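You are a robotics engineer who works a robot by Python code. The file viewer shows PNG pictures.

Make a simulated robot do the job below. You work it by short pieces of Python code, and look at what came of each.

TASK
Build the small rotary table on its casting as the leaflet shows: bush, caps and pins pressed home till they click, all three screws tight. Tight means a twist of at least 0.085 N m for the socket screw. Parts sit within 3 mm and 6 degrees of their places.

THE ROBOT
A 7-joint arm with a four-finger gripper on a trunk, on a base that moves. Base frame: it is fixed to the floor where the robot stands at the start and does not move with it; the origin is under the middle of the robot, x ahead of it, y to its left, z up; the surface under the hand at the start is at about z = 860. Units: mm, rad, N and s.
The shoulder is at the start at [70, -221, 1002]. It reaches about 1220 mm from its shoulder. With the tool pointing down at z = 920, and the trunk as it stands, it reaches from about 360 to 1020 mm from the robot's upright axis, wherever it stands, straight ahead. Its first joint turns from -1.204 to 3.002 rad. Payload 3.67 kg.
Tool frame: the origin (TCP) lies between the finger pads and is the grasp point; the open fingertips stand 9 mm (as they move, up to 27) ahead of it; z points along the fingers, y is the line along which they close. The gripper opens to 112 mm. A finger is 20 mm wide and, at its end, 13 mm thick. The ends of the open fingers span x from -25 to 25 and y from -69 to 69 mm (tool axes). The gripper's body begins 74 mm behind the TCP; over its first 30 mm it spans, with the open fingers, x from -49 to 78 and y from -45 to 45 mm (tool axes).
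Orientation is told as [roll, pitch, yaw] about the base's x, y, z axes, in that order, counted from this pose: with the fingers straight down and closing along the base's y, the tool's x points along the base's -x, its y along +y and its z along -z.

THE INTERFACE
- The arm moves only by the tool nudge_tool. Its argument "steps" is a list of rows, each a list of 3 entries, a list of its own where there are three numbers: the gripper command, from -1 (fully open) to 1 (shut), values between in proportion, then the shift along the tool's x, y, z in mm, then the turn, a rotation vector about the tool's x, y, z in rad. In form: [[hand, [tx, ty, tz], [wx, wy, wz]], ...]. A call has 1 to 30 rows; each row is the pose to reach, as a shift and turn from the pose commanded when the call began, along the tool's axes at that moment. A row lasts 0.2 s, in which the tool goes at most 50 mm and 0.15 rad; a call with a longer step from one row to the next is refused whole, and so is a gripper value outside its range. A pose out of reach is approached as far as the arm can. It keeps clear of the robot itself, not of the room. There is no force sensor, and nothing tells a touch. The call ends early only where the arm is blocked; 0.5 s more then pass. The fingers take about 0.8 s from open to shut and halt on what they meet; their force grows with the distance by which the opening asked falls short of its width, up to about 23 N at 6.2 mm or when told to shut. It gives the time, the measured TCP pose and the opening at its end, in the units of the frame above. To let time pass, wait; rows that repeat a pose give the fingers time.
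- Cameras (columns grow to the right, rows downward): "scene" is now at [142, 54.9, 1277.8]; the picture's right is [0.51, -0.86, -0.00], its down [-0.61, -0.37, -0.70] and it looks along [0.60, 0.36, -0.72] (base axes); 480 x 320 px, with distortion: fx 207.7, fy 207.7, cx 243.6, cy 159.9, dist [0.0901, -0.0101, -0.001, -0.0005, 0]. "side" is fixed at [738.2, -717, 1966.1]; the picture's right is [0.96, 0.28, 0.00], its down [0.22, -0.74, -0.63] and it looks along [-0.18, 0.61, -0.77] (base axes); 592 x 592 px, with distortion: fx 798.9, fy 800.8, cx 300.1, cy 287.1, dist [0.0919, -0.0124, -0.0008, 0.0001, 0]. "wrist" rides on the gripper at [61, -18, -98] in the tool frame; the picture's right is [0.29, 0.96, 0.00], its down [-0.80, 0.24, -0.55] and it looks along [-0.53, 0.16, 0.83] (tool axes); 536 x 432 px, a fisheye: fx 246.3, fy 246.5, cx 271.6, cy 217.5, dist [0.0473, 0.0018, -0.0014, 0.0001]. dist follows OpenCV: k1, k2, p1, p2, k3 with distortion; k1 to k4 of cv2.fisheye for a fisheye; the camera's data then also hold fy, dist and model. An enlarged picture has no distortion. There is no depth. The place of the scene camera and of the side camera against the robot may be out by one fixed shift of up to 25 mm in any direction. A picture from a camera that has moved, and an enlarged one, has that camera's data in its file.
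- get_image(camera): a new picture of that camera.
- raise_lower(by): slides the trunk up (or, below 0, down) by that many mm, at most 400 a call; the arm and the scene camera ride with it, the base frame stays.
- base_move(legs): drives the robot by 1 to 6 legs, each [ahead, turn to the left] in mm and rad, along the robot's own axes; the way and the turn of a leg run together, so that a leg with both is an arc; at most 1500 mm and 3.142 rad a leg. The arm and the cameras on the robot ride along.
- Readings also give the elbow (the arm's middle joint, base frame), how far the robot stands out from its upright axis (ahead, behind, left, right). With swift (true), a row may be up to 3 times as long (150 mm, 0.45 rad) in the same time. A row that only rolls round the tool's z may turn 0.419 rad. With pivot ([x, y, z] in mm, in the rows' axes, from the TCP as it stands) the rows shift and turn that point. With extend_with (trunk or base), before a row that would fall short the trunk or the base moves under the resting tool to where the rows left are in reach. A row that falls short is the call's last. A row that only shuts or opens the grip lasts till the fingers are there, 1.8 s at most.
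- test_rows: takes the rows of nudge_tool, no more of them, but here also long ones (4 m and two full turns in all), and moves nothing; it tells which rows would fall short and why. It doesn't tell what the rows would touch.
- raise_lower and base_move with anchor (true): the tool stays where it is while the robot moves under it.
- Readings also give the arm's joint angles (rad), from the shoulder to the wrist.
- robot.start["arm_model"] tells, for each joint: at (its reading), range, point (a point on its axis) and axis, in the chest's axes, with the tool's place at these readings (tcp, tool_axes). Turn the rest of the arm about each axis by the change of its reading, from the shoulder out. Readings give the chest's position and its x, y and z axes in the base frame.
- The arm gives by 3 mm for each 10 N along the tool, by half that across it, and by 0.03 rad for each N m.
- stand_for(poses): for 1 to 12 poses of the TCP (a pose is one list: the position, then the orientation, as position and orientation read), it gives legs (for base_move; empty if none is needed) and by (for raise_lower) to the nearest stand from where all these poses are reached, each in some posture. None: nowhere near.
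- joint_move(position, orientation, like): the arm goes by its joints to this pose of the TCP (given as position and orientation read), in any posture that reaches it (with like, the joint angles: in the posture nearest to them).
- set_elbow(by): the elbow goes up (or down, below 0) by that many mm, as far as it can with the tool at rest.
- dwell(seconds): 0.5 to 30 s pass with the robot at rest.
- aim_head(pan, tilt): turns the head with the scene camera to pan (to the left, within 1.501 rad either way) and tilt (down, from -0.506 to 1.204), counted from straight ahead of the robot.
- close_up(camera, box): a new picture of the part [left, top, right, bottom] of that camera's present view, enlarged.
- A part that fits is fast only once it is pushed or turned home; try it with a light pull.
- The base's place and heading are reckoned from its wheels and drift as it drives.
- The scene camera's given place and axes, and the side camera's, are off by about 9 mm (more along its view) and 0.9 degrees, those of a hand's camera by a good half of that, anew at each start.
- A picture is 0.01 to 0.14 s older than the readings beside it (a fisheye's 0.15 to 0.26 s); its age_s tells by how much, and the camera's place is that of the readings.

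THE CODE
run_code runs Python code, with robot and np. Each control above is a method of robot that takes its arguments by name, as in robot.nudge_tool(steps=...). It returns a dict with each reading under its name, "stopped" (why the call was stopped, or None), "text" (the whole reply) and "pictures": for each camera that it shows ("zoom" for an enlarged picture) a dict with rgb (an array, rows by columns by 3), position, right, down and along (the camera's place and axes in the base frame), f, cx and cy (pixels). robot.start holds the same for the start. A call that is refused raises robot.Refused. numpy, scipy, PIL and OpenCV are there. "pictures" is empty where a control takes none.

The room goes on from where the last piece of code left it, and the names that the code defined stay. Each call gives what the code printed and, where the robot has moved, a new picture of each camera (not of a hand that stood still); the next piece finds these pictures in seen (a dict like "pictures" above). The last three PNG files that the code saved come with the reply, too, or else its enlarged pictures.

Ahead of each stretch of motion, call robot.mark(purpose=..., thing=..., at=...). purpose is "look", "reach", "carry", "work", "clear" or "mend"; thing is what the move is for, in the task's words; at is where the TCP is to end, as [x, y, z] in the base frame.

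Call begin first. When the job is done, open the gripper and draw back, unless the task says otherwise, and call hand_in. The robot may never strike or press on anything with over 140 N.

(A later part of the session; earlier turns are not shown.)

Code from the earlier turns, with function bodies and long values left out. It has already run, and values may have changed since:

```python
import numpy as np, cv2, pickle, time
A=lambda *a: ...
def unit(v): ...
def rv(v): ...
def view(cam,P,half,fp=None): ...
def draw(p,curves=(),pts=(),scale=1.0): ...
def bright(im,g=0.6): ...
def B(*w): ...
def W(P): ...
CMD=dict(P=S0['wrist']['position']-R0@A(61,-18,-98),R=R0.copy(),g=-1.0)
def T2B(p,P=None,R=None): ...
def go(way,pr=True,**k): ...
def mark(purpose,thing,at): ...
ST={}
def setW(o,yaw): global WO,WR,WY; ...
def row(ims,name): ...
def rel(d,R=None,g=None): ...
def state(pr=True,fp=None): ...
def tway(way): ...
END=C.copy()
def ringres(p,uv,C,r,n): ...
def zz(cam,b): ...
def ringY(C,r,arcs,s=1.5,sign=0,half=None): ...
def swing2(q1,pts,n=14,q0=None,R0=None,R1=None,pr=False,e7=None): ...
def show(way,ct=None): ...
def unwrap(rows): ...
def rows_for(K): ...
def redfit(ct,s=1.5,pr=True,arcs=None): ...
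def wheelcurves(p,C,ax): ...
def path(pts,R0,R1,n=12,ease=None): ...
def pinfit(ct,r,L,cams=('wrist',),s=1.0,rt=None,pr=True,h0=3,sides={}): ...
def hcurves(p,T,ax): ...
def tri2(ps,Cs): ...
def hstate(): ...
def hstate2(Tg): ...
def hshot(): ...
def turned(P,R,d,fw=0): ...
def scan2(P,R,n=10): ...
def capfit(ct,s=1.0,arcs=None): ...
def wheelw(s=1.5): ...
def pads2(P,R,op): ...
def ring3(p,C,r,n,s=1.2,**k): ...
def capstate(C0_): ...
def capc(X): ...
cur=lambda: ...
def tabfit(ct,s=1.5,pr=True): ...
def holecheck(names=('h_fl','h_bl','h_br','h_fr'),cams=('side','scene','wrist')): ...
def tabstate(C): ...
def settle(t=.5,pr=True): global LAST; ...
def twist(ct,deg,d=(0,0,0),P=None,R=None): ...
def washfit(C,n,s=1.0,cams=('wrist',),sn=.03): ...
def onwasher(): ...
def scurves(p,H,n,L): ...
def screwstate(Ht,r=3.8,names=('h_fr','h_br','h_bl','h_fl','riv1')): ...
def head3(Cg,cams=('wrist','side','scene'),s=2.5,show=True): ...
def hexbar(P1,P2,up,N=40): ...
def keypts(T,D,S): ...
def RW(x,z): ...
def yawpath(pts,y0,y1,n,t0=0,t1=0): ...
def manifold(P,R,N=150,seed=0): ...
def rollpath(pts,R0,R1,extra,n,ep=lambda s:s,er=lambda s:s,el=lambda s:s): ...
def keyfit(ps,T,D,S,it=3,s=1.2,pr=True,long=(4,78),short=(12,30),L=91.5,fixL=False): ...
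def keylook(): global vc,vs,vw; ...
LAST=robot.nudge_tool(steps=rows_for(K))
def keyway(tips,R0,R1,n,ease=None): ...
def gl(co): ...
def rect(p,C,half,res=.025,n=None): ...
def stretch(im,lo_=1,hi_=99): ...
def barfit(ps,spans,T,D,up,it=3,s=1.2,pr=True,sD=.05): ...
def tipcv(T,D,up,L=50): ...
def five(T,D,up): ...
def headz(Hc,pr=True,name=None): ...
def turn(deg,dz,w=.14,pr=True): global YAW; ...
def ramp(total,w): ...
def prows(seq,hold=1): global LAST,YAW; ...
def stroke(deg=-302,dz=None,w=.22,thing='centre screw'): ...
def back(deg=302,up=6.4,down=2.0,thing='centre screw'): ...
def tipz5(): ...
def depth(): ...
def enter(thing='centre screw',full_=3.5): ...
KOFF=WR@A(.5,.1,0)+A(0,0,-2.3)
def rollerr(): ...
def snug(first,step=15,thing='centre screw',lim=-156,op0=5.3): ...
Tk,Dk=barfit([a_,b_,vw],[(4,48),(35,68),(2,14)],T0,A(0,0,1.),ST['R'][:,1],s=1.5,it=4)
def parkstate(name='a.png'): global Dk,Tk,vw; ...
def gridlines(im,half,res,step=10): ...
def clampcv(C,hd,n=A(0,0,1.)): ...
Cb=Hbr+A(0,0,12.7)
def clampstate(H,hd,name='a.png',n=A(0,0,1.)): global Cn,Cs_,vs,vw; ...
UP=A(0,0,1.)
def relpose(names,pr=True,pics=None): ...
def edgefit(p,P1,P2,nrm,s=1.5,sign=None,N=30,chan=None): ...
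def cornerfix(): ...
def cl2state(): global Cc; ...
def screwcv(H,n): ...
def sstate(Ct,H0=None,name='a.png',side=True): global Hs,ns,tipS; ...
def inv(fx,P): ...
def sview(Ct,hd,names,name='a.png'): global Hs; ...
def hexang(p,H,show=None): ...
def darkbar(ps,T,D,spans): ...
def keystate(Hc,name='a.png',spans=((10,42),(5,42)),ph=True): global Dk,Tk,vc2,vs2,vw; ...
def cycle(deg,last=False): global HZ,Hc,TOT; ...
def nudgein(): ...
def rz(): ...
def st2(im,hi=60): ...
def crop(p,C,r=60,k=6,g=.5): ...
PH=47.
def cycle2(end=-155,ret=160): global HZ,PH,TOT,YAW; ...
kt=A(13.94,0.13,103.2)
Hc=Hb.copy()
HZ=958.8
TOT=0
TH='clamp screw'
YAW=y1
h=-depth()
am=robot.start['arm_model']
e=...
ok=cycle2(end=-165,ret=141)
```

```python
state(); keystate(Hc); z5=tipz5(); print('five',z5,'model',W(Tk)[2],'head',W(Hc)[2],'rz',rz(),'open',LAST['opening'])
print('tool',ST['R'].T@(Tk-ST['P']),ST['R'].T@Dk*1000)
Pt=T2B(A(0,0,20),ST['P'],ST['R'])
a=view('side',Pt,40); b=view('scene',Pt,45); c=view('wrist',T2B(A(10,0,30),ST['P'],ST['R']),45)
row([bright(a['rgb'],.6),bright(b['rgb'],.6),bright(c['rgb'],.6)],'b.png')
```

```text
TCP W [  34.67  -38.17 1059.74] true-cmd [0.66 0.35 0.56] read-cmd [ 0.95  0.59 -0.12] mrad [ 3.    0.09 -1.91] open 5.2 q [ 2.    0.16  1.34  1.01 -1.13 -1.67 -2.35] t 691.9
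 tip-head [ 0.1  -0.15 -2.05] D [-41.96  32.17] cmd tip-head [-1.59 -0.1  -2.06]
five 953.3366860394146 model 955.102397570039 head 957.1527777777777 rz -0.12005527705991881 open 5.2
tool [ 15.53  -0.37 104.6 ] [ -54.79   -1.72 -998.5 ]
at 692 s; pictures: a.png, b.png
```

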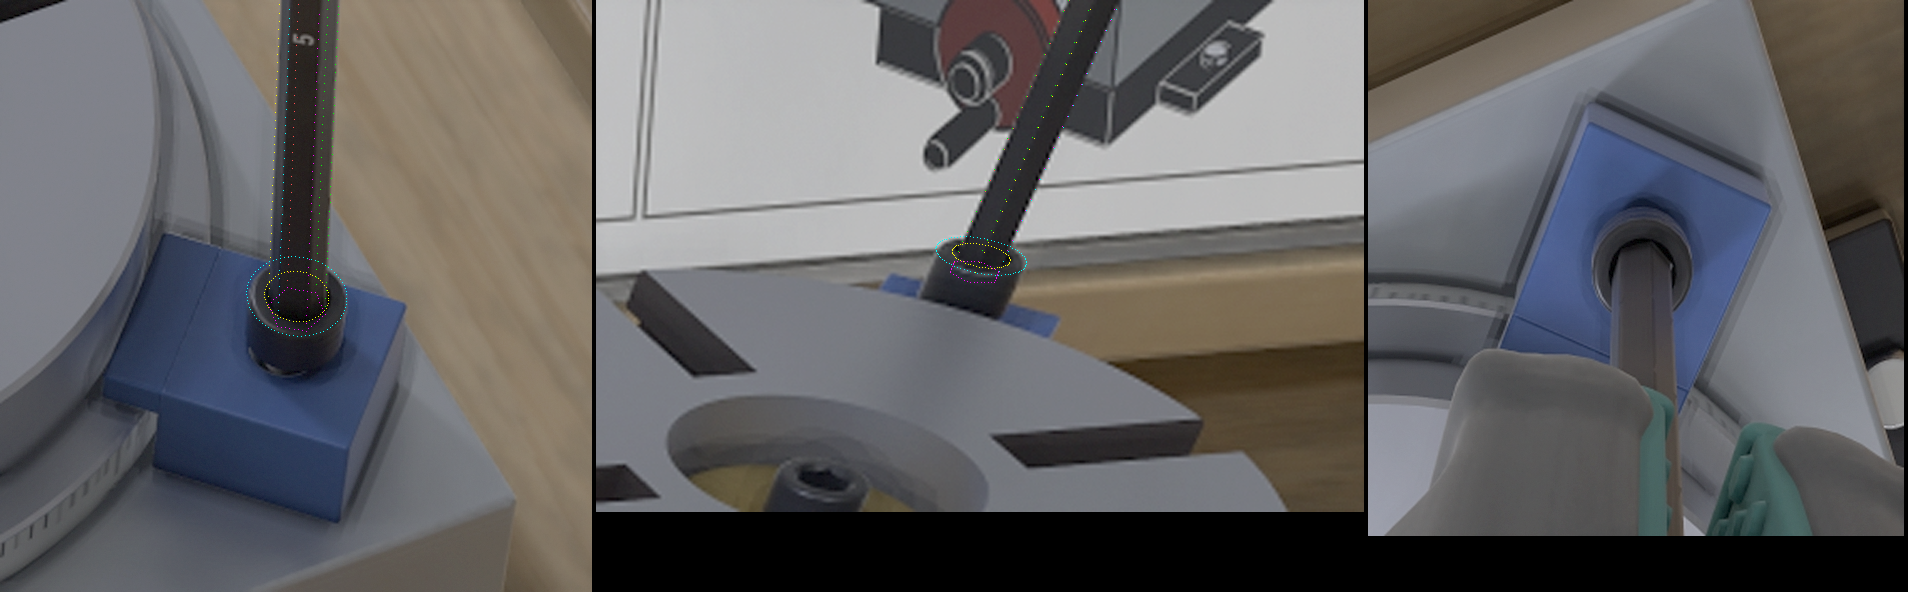

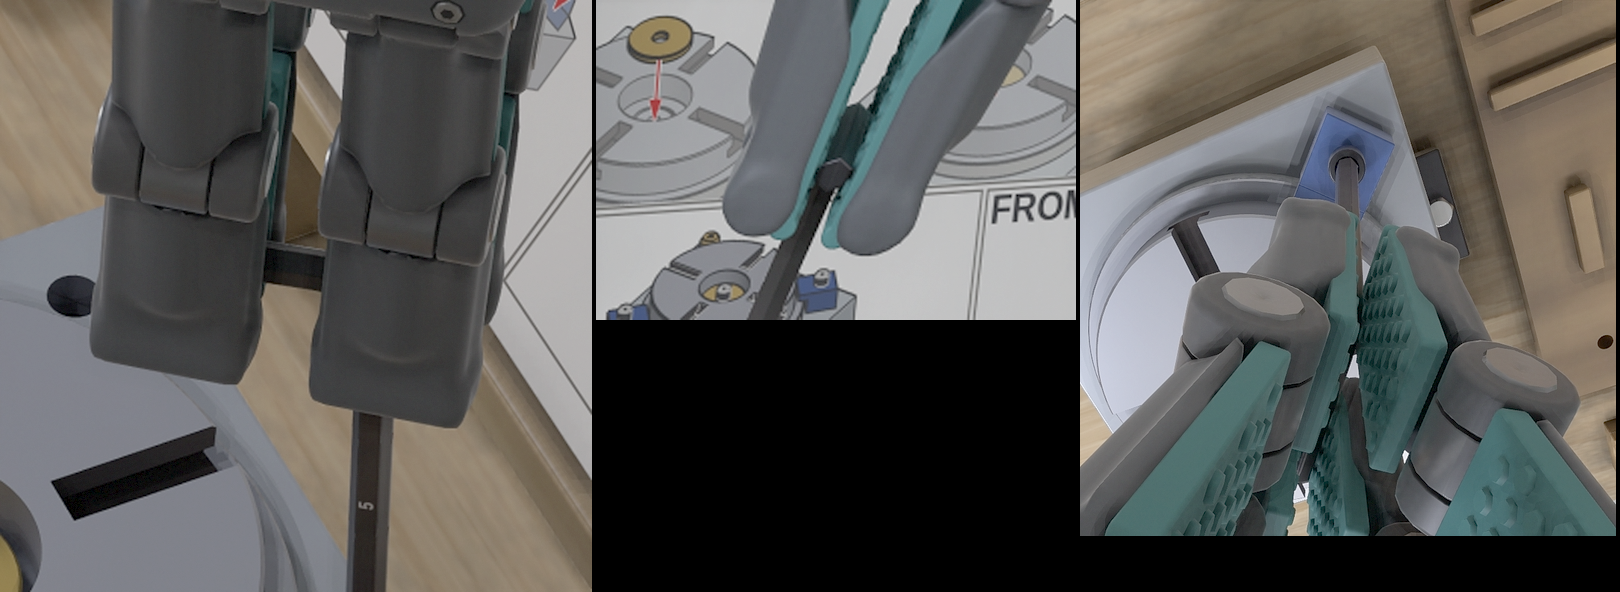

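```python
ex=CMD['R'][:,0]@WR; print(ex)
mark('mend','hex key',CMD['P']+WR@(ex*6+A(0,0,-12)))
go([rel(ex*2+A(0,0,-4)),rel(ex*6+A(0,0,-12))],v=2.0,pr=False); settle(); print('rz',rz())
def kmeas(pic=True):
    global Tk,Dk
    T0=B(47,-47,HZ-3.8) if False else Hc-A(0,0,3.8)
    a_=view('side',T0+A(0,0,25),36); b_=view('scene',T0+A(0,0,30),48)
    best=None
    for D0 in (Dk,UP,unit(Dk+UP)):
        T,D=barfit([a_,b_],((10,45),(10,55)),T0,D0,ST['R'][:,1],s=1.2,it=4,pr=True)
    Tk,Dk=T,D; z5=tipz5(); print('five',z5,'tool',ST['R'].T@(Tk-ST['P']),ST['R'].T@Dk*1000)
    cv=tipcv(Tk,Dk,ST['R'][:,1],65)
    if pic: row([draw(dict(a_,rgb=bright(a_['rgb'],.6)),cv),draw(dict(b_,rgb=bright(b_['rgb'],.7)),cv,scale=1.6)],'a.png')
kmeas()
```

```text
[ 0.79 -0.62  0.  ]
TCP W [  38.04  -40.5  1051.74] true-cmd [-0.69  1.71  4.56] read-cmd [0.32 0.76 3.38] mrad [-0.05 -5.38 -2.65] open 5.2 q [ 1.99  0.16  1.35  1.   -1.15 -1.67 -2.35] t 694.3
rz 3.379944722940081
 bar tip [ 48.   -48.01 953.43] D mrad [-55.07  42.72 997.57] inl 0.67
 bar tip [ 47.14 -47.27 953.35] D mrad [  5.2   -8.15 999.95] inl 0.97
 bar tip [ 47.92 -47.95 953.38] D mrad [-48.5   37.25 998.13] inl 0.69
five 957.4467272875531 tool [11.95  0.08 98.41] [ -56.89   -2.6  -998.38]
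at 694 s; pictures: scene, wrist, side, a.png
```

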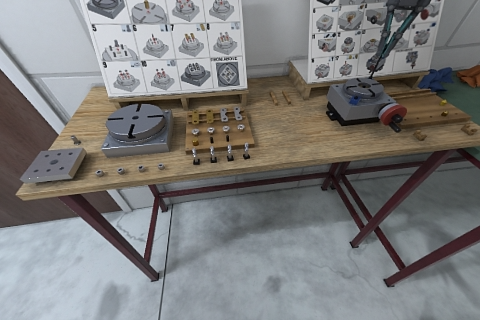

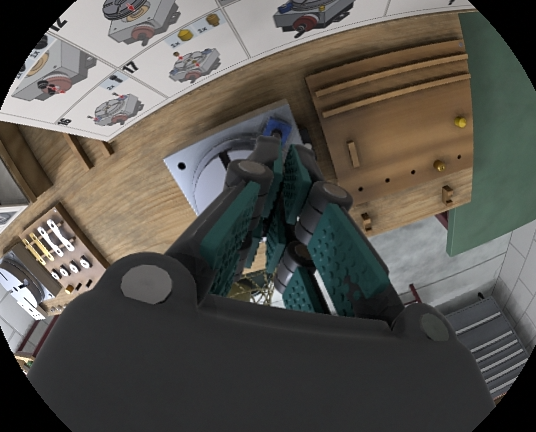

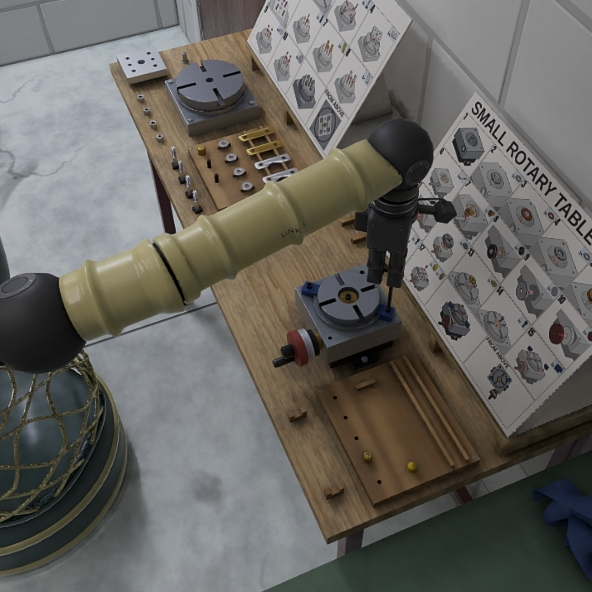

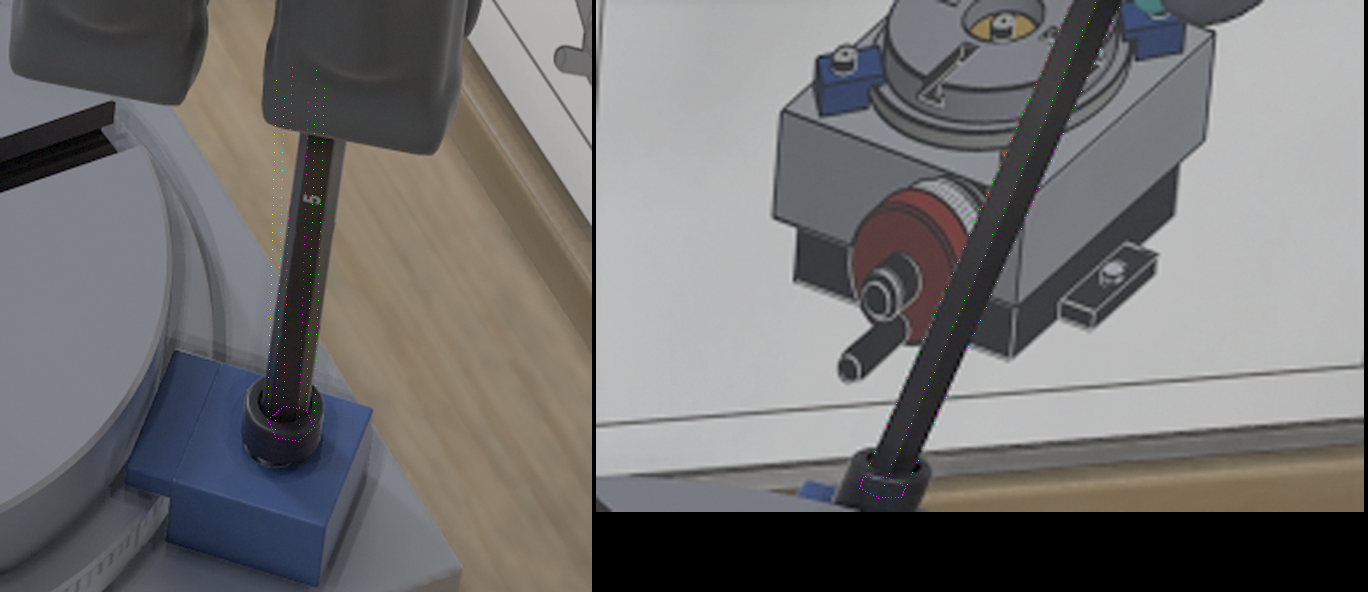

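```python
def kmeas(pic=True,dep=3.8):
    global Tk,Dk
    T0=Hc-A(0,0,dep)
    a_=view('side',T0+A(0,0,25),36); b_=view('scene',T0+A(0,0,30),48)
    Tk,Dk=barfit([a_,b_],((10,45),(10,55)),T0,UP,ST['R'][:,1],s=1.2,it=4,pr=True)
    z5=tipz5(); print('five',z5,'tool',ST['R'].T@(Tk-ST['P']),ST['R'].T@Dk*1000)
    cv=tipcv(Tk,Dk,ST['R'][:,1],65)
    if pic: row([draw(dict(a_,rgb=bright(a_['rgb'],.6)),cv),draw(dict(b_,rgb=bright(b_['rgb'],.7)),cv,scale=1.6)],'a.png')
kmeas(False)
kt=ST['R'].T@(Tk-ST['P']); kt[1]=.1; print(kt)
Tn=T2B(kt,CMD['P']+KOFF,CMD['R']); d=A(-1.0,-.3,-3.1)-(Tn-Hc)@WR; print(d)
mark('mend','hex key',CMD['P']+WR@d)
go([rel(d)],v=2.0,pr=False); settle(); print('rz',rz()); kmeas(dep=3.1)
```

```text
bar tip [ 47.14 -47.27 953.35] D mrad [  5.02  -8.17 999.95] inl 0.96
five 953.1879725034685 tool [10.92  0.02 98.44] [  13.25    0.04 -999.91]
[10.92  0.1  98.44]
[-1.78  1.61  7.61]
TCP W [  38.33  -40.1  1053.75] true-cmd [ 1.37  0.49 -1.04] read-cmd [ 0.59 -0.   -2.73] mrad [-1.96  0.6  -2.79] open 5.2 q [ 2.    0.16  1.35  1.   -1.14 -1.67 -2.35] t 696.3
rz -2.7305589544521354
 bar tip [ 47.02 -47.   954.05] D mrad [  5.64  -1.76 999.98] inl 0.97
five 954.1151560798156 tool [11.03 -0.14 99.7 ] [   6.26   -0.19 -999.98]
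at 696 s; pictures: scene, wrist, side, a.png
```

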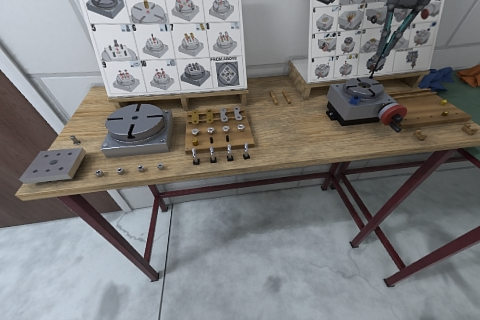

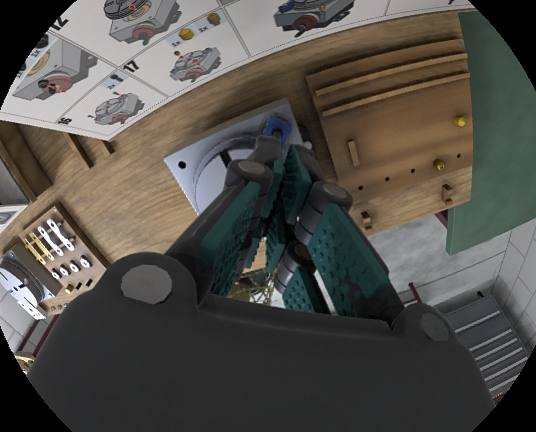

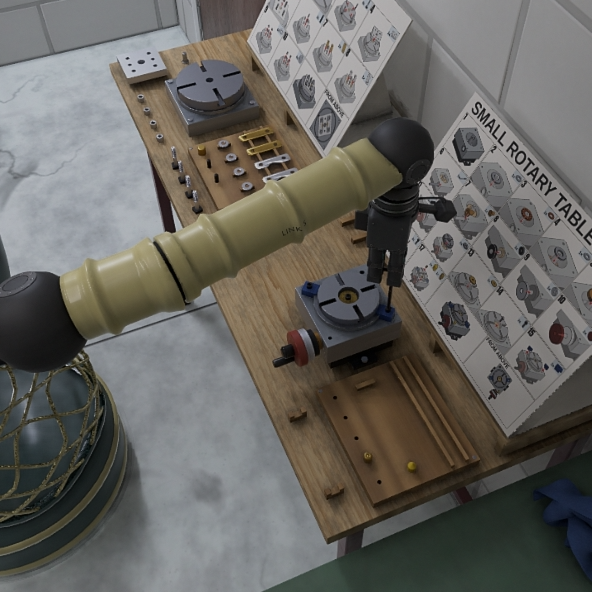

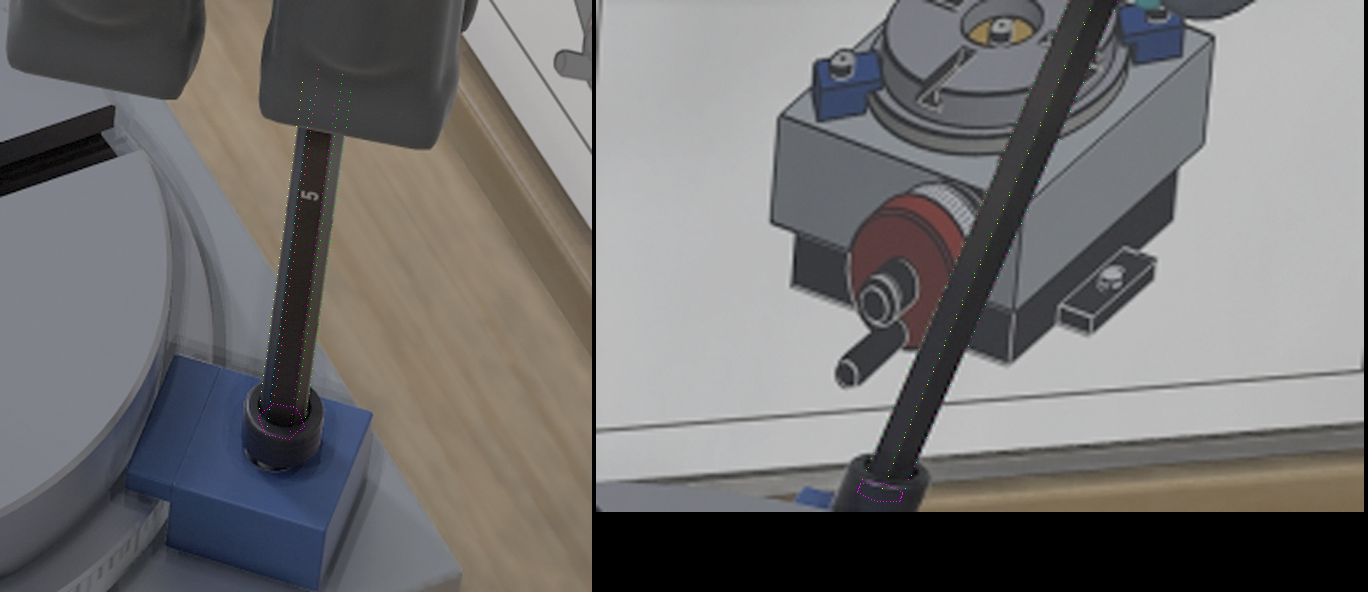

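```python
kt=A(11.0,.05,98.6)
def half1(end=-165):
    global HZ,DEG,END
    DEG=end-YAW; END=end; stroke(DEG,thing=TH)
    if LAST['opening']>5.6: print('resists'); return False
    mark('work',TH,CMD['P']+A(0,0,8)); prows([('r',3.5,.06,0),('z',4,2),('z',4,1)]); settle(pr=False)
    Hc[2]=B(0,0,HZ+(DEG+6)/360)[2]; keystate(Hc); print('five',tipz5(),'model',W(Tk)[2],'head',W(Hc)[2],LAST['opening'])
    return True
half1()
```

```text
stroke: open 5.2 q7 2.726 yaw -165.0
 tip-head [-1.13 -0.57  4.88] D [-7.36  0.95] cmd tip-head [-0.91 -0.31  4.88]
five 961.1498941093686 model 961.1995611593753 head 956.3166666666666 5.2
at 704 s; pictures: scene, wrist, side, a.png
```

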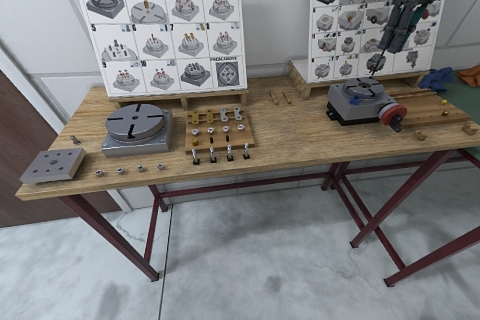

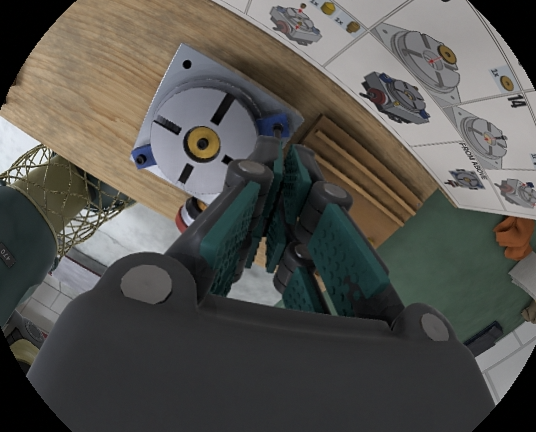

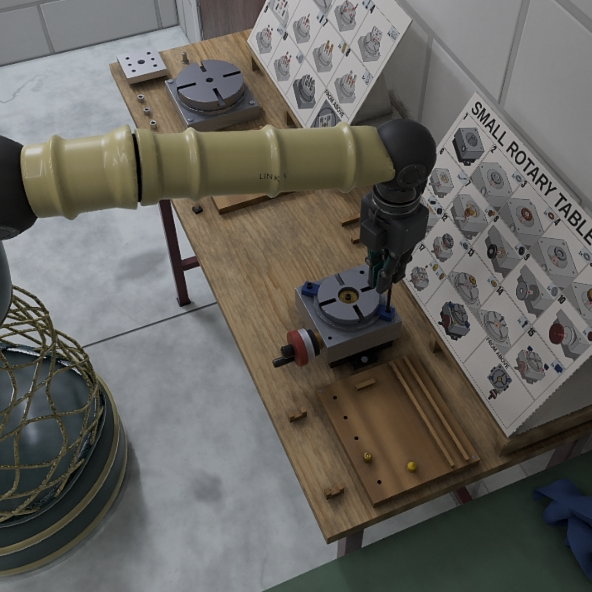

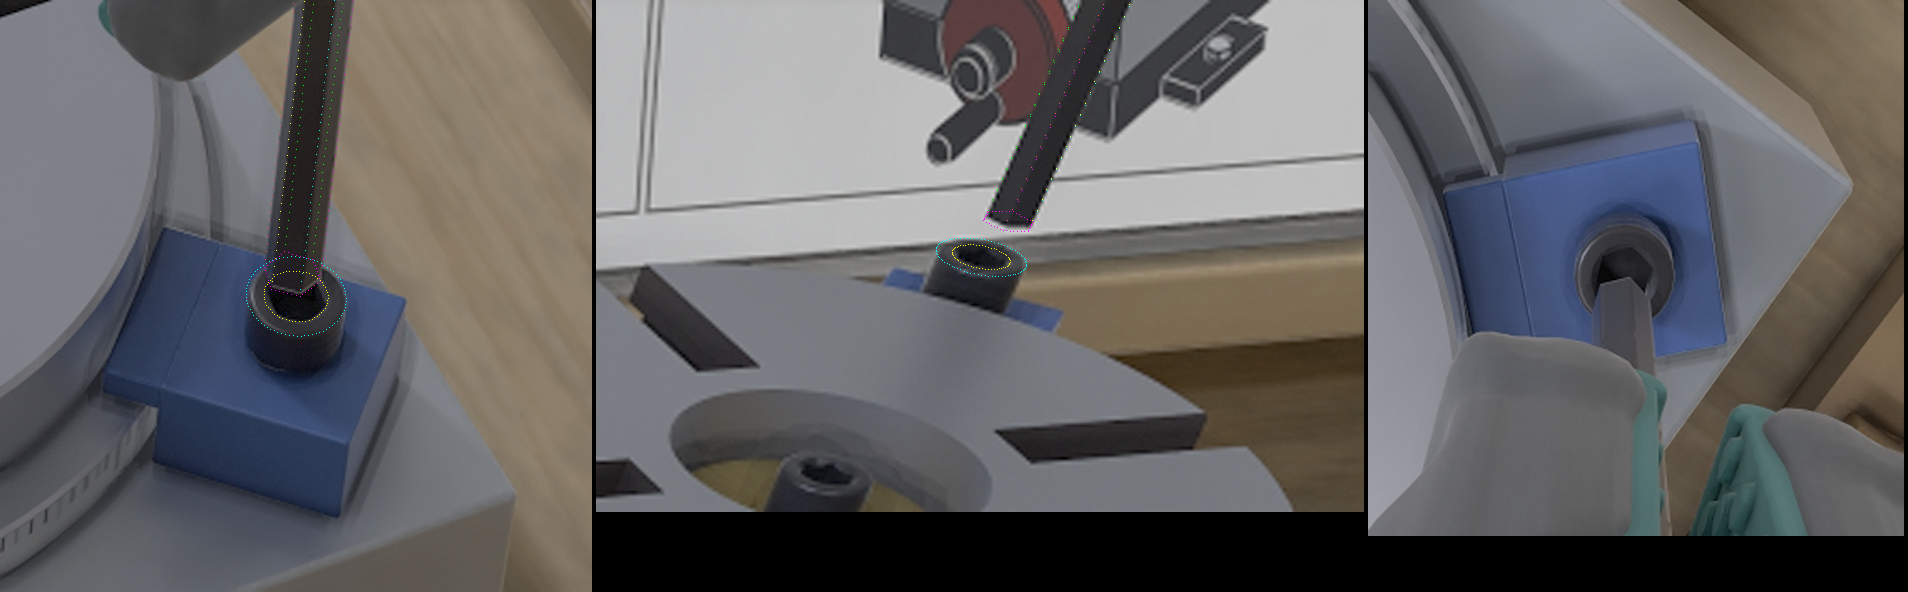

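```python
def half2(ret=141,full_=3.1):
    global HZ,TOT,PH,YAW
    mark('work',TH,twist(kt,ret-YAW,(0,0,0))[0]); prows([('r',ret-YAW,.38)]); settle(pr=False)
    keystate(Hc,ph=False)
    ims=[]; vs=view('side',Hc,7); ph=hexang(vs,Hc,ims); row([stretch(rect(vs,Hc,8),1,60)]+ims,'b.png')
    lag=(ph-END+15)%60-15; TOT+=-DEG-lag; HZ+=(DEG+lag)/360; Hc[2]=B(0,0,HZ)[2]; PH=ph
    print(' socket',ph,'lag',lag,'total',TOT,'expected',round(HZ,2),'seen',np.round(A(headz(Hc,pr=False))+.65,2))
    c=(ph-YAW+30)%60-30; h=-depth(); e=-((Tk-Hc)@WR)[:2]; e=e*.35
    go([twist(kt,c,(*e,-(h-1.3)/2)),twist(kt,c,(*e,-(h-1.3)))],v=1.5,w=.12,pr=False); YAW+=c; settle(pr=False)
    return enter(TH,full_)
ok=half2(); print(ok,YAW,TOT,HZ); keystate(Hc); print(depth(),rz())
```

```text
tip-head [-1.01 -0.5   4.72] D [-3.49  6.8 ] cmd tip-head [-0.91 -0.31  4.72]
 socket 23.0 lag 8.0 total 892.0 expected 956.32 seen [956.42 956.77]
 tip-head [-0.37 -0.08  1.67] D [-3.78  4.41] cmd tip-head [-0.55 -0.14  1.67]
 hover 1.68 [-0.37 -0.08]
 tip-head [ 0.06 -0.13 -1.88] D [-4.02  4.28] cmd tip-head [-0.55 -0.14 -1.88]
 depth 1.74
True 143.0 892.0 956.3222222222222
 tip-head [ 0.14 -0.09 -3.12] D [-2.48  8.19] cmd tip-head [-0.55 -0.14 -3.12]
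3.045286460926377 -3.3913543781116005
at 712 s; pictures: scene, wrist, side, b.png, a.png
```

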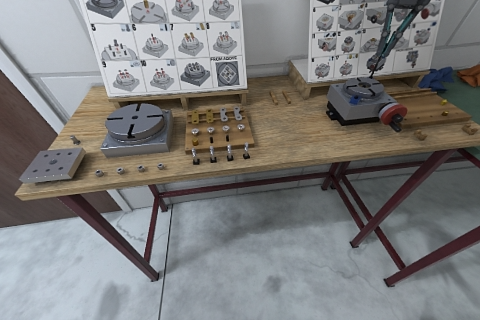

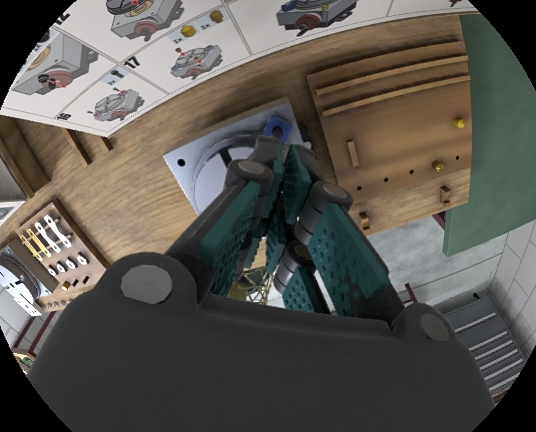

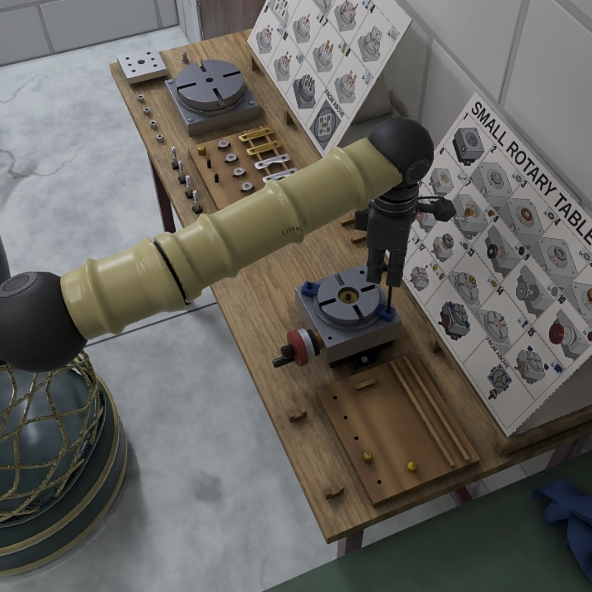

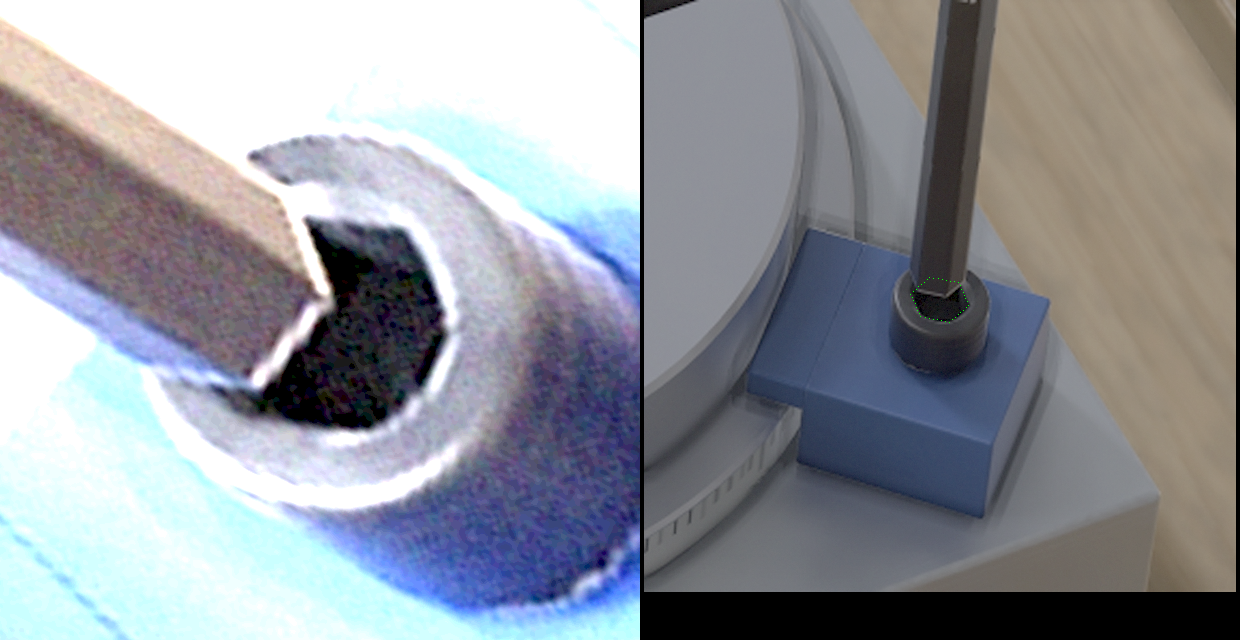

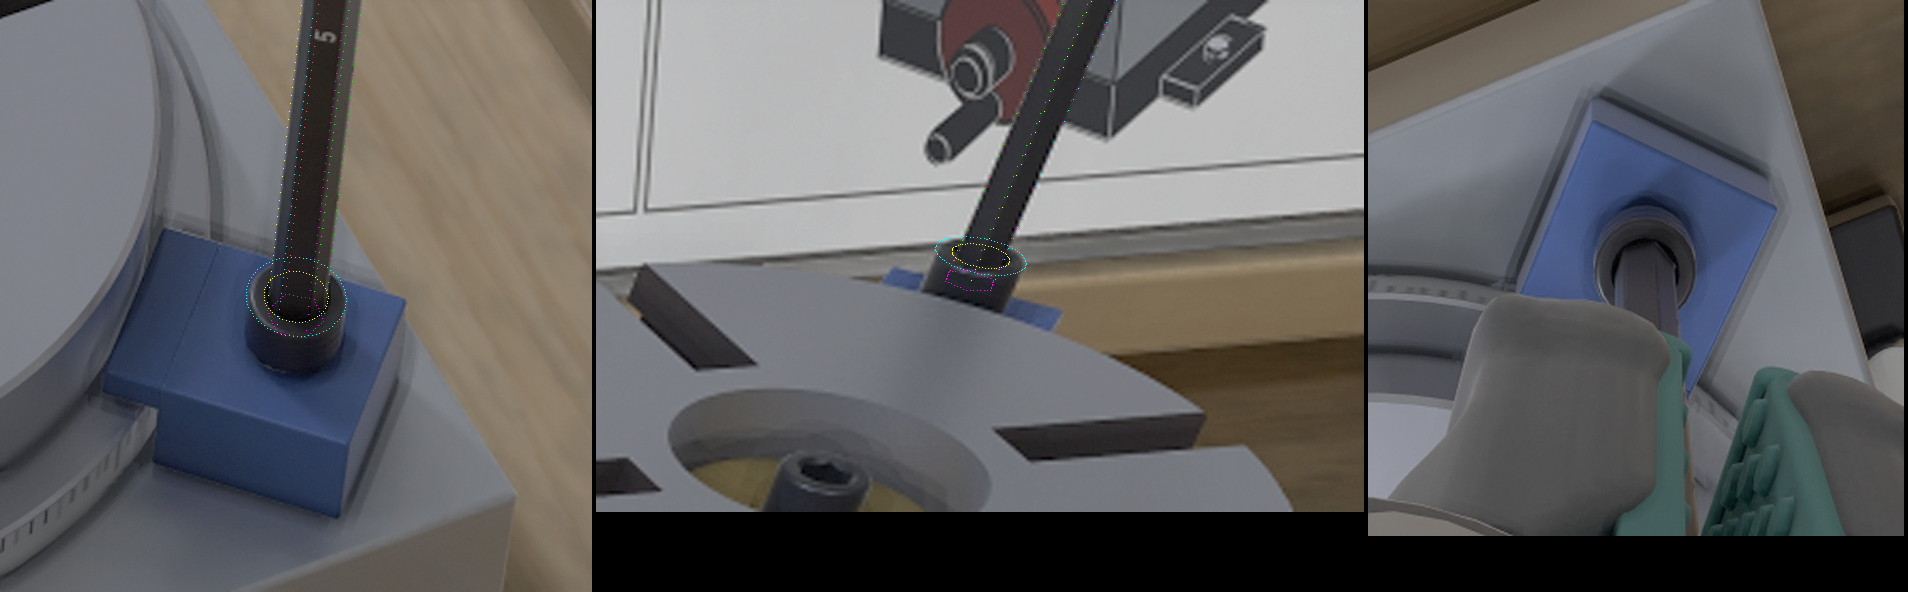

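```python
half1(-165)
```

```text
stroke: open 5.2 q7 2.723 yaw -165.0
 tip-head [-0.87  0.06  5.19] D [-2.63  4.38] cmd tip-head [-0.55 -0.14  5.19]
five 960.4703396949737 model 960.6758438361345 head 955.4833333333333 5.2
at 719 s; pictures: scene, wrist, side, a.png
```

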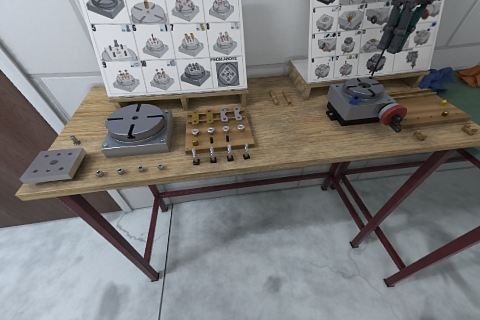

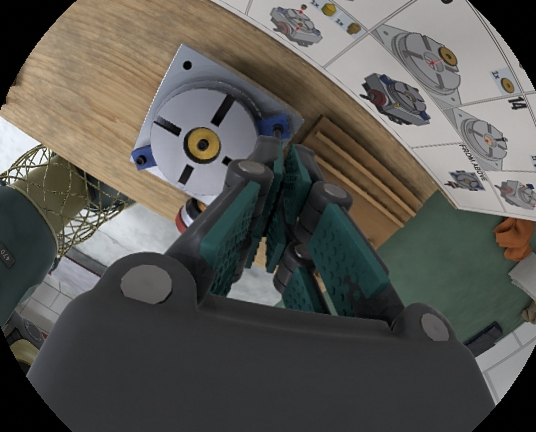

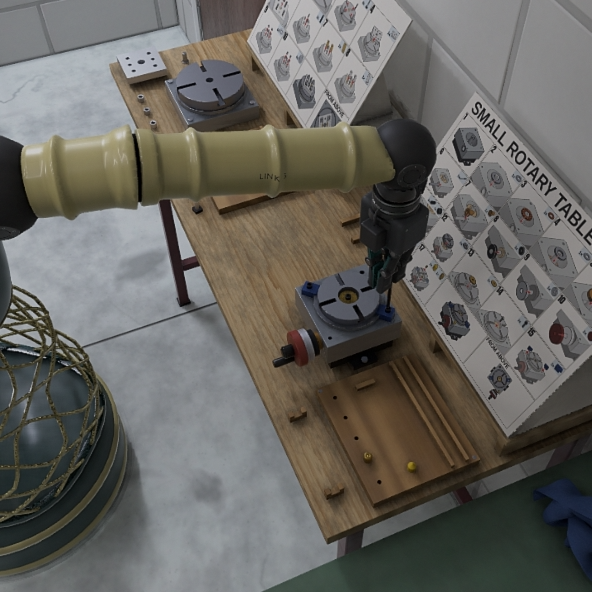

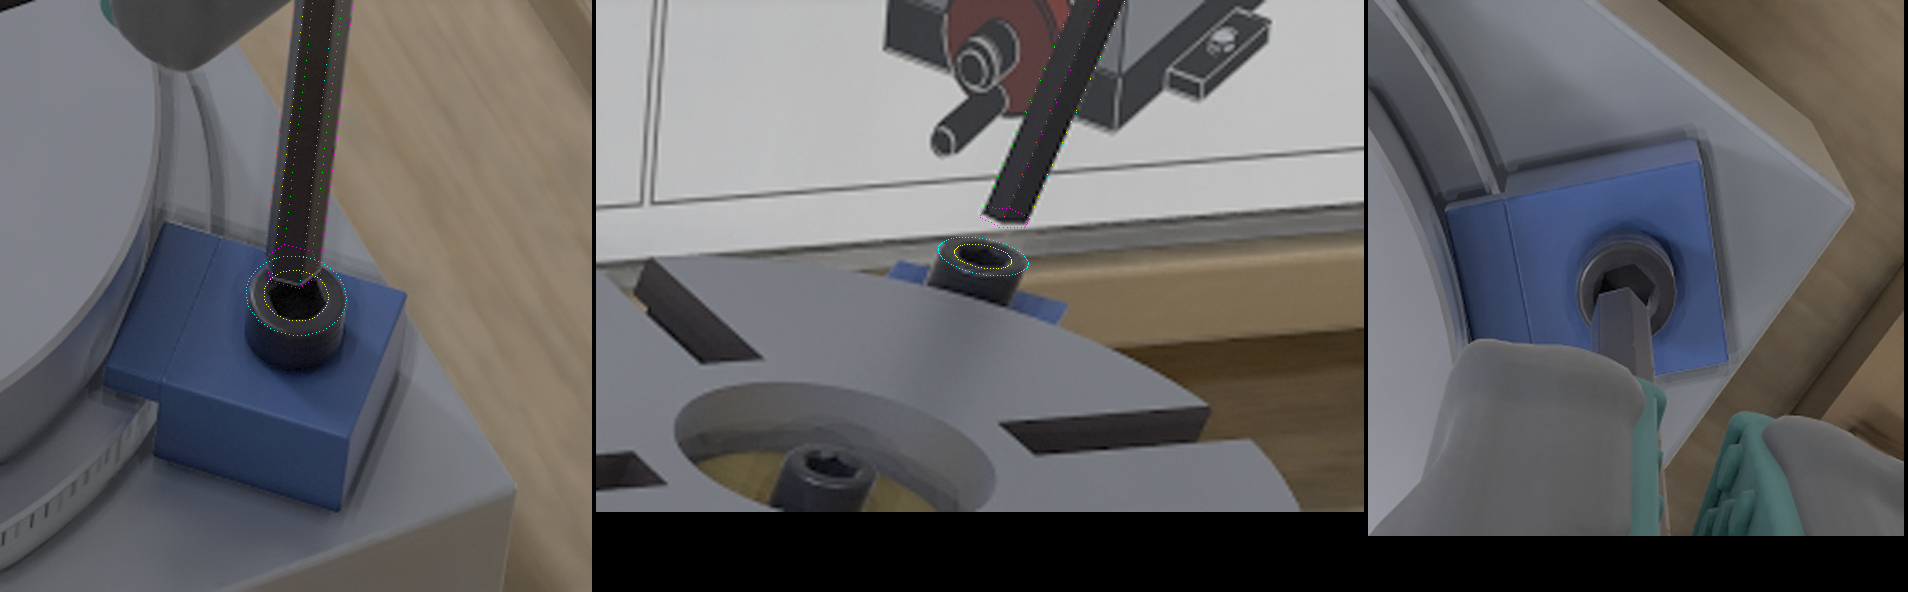

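```python
ok=half2(142,3.2); print(ok,YAW,TOT,HZ); keystate(Hc); print(depth(),rz())
```

```text
tip-head [0.11 0.28 4.4 ] D [-2.18 -1.84] cmd tip-head [-0.55 -0.14  4.4 ]
 socket 20.0 lag 5.0 total 1195.0 expected 955.48 seen [955.38 956.73]
 tip-head [ 0.18 -0.    1.57] D [-1.33  0.94] cmd tip-head [-0.59 -0.23  1.57]
 hover 1.77 [ 0.18 -0.  ]
 tip-head [-0.16 -0.1  -1.58] D [-3.27  2.14] cmd tip-head [-0.59 -0.23 -1.58]
 depth 1.49
True 140.0 1195.0 955.4805555555555
 tip-head [-0.01 -0.13 -2.59] D [-3.32  3.5 ] cmd tip-head [-0.59 -0.23 -2.59]
2.7024036628164367 -2.810226466126778
at 728 s; pictures: scene, wrist, side, b.png, a.png
```

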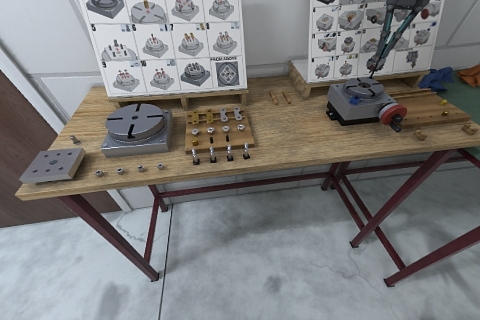

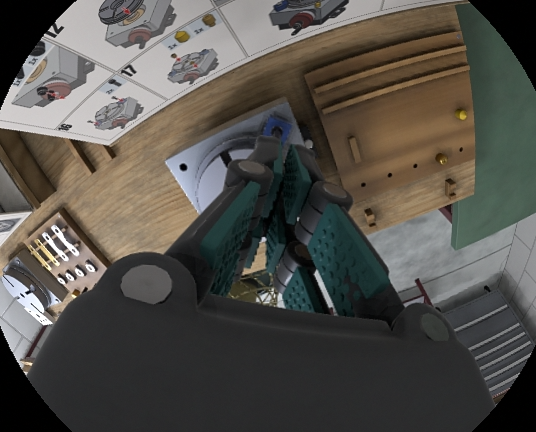

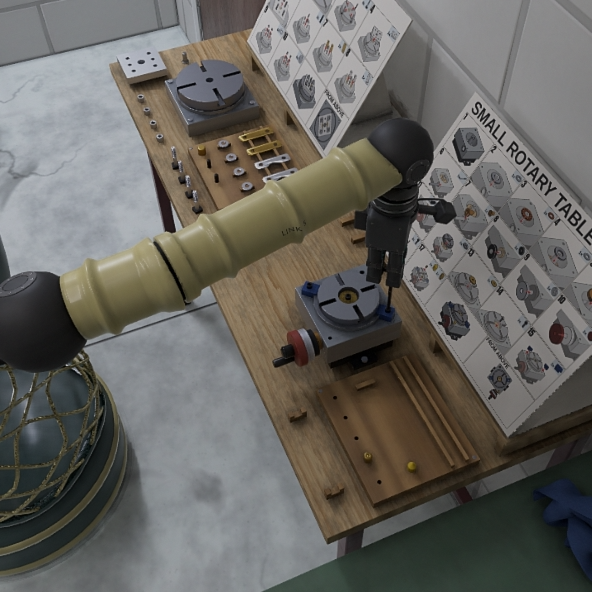

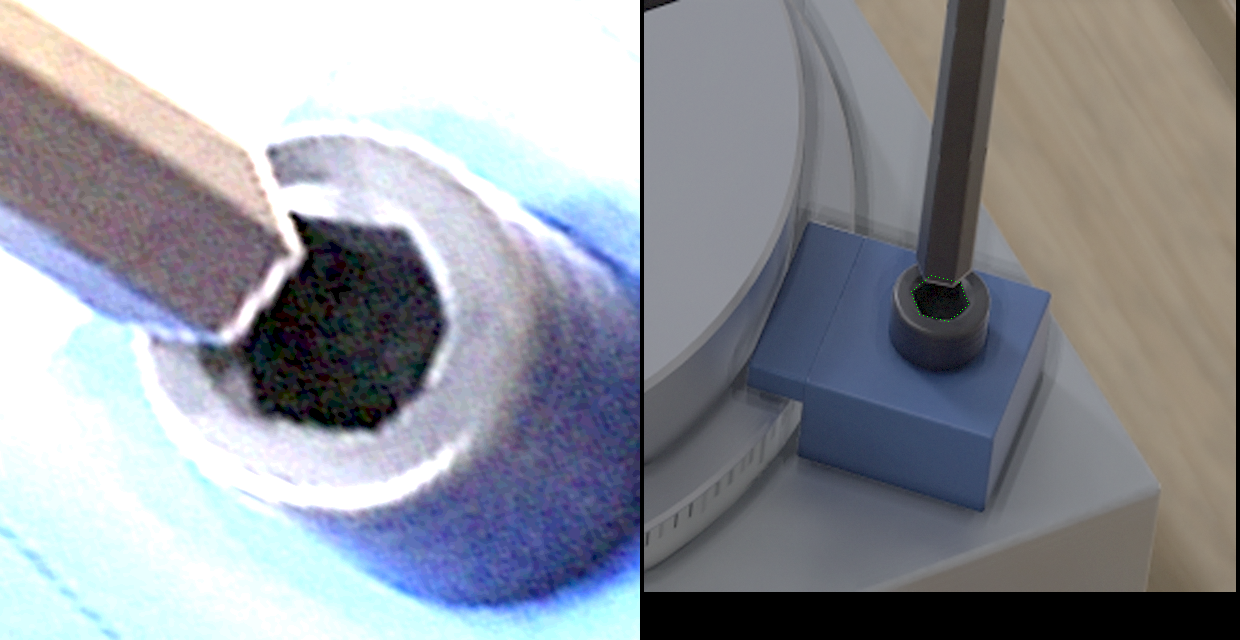

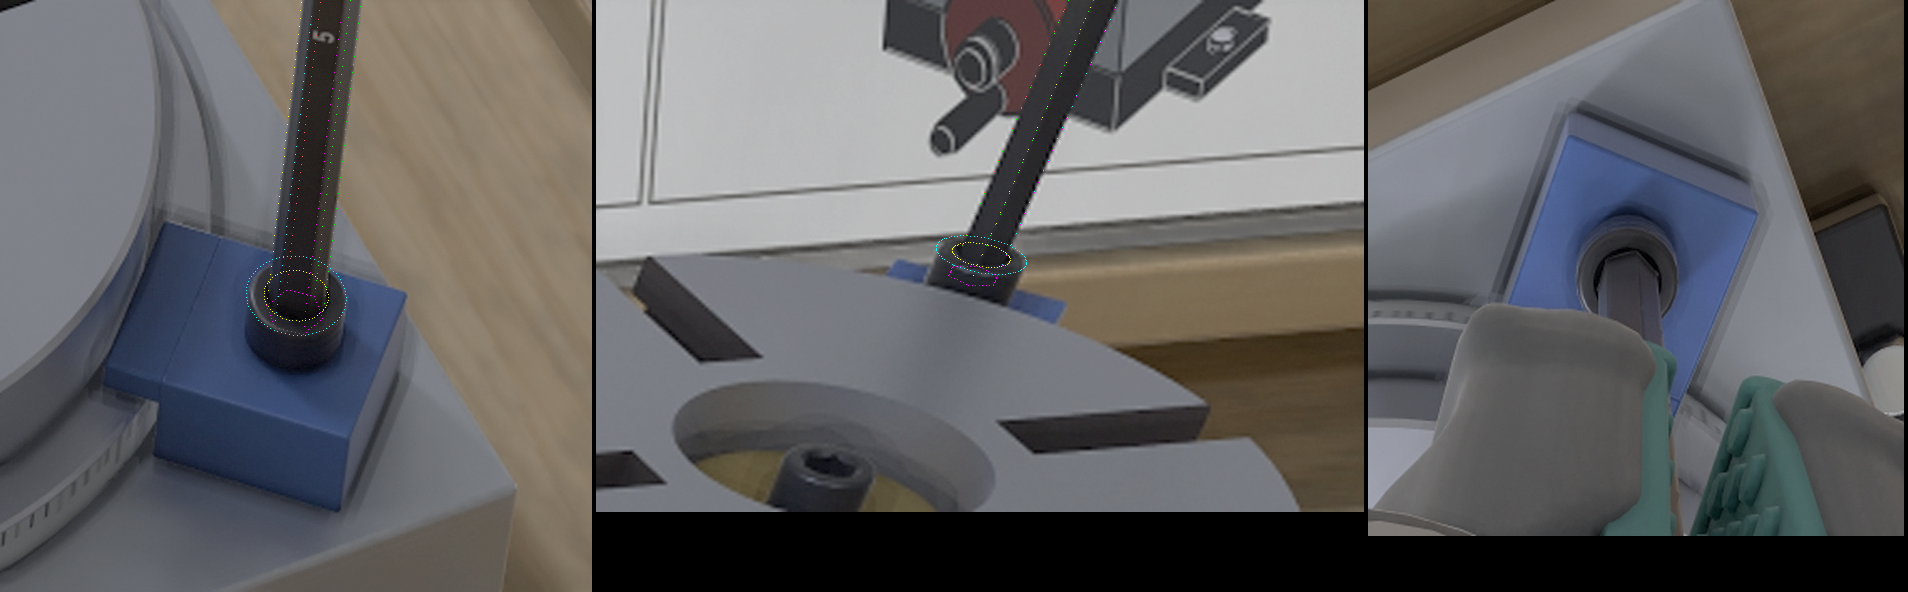

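```python
mark('work',TH,twist(kt,-305,(0,0,-1.1))[0])
prows([('r',-245,.2,-245/360-.4)]); print(round(YAW,1),LAST['opening'],round(rollerr(),1))
while YAW-15>=-178 and LAST['opening']<5.4 and rollerr()>-9:
    prows([('r',-15,.1,-15/360)]); print(round(YAW,1),LAST['opening'],round(rollerr(),1))
while YAW-7>=-180 and LAST['opening']<6.0:
    prows([('r',-7,.1,0)]); print(round(YAW,1),LAST['opening'],round(rollerr(),1),LAST['joint angles'][6])
settle(pr=False); Hc[2]=B(0,0,954.7)[2]
a=view('wrist',Hc-A(0,0,8),26); b=view('side',Hc-A(0,0,8),24)
row([draw(dict(a,rgb=bright(a['rgb'],.7)),clampcv(Cb,135)),draw(dict(b,rgb=bright(b['rgb'],.7)),clampcv(Cb,135))],'a.png')
print(YAW,LAST['opening'],rollerr(),np.round(A(headz(Hc,pr=False))+.65,2))
```

```text
-105.0 5.2 1.3
-120.0 5.2 -4.5
-135.0 5.2 -7.3
-150.0 5.5 -11.1
-157.0 5.5 -12.2 2.587
-164.0 5.5 -14.4 2.693
-171.0 6.0 -17.6 2.812
-171.00000000000009 6.0 -16.579199228684825 [954.55 955.1 ]
at 739 s; pictures: scene, wrist, side, a.png
```

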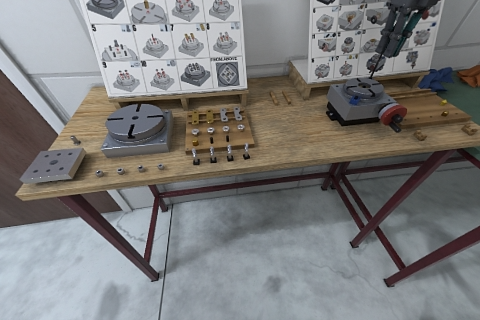

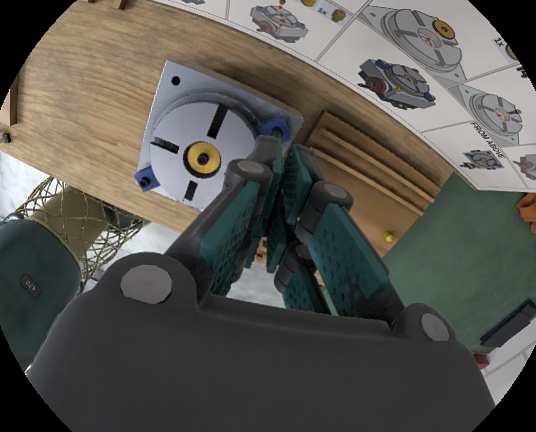

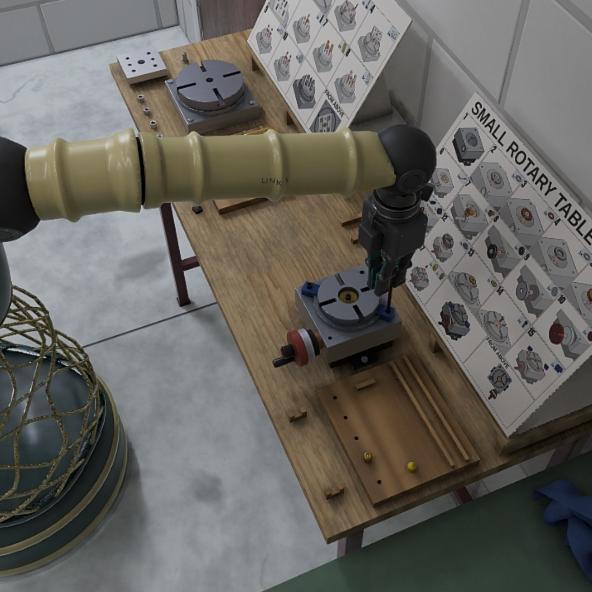

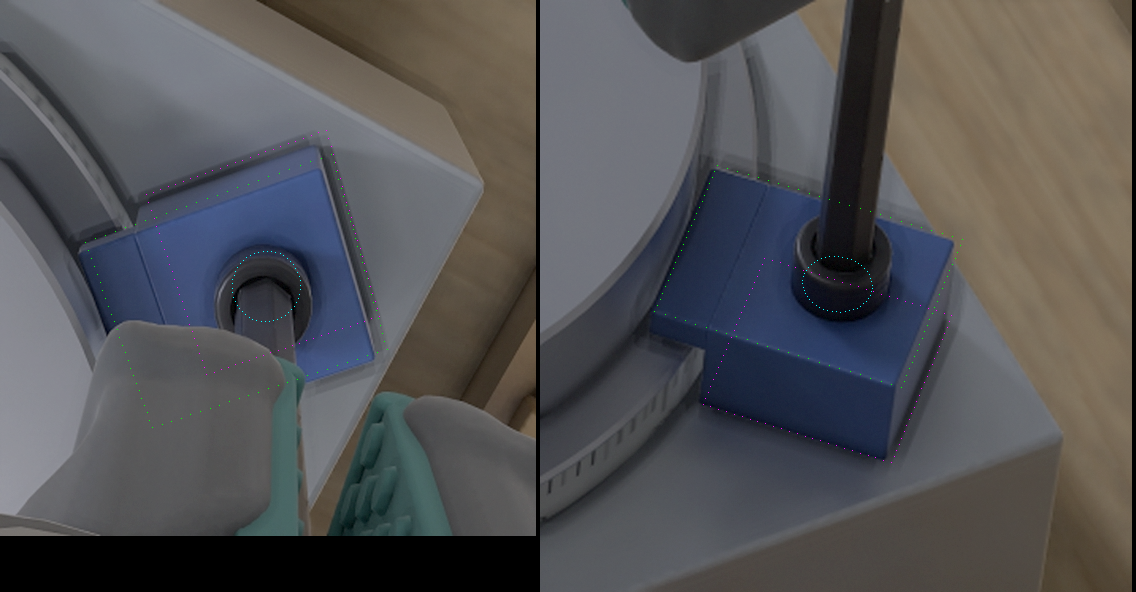

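```python
mark('clear',TH,twist(kt,5,(0,0,0))[0])
prows([('r',3.2,.05,0)],hold=1); print(round(YAW,1),LAST['opening'],round(rollerr(),1),rz())
if rollerr()<9:
    prows([('r',2.2,.05,0)],hold=1); print(round(YAW,1),LAST['opening'],round(rollerr(),1),rz())
state(False); keystate(Hc); print(depth())
```

```text
-167.8 5.2 2.3 -3.004670910570894
-165.6 5.2 6.7 -3.004670910570894
 tip-head [ 0.1  -0.13 -3.92] D [-0.37  1.84] cmd tip-head [-0.59 -0.23 -3.92]
3.914256692997924
at 740 s; pictures: scene, wrist, side, a.png
```

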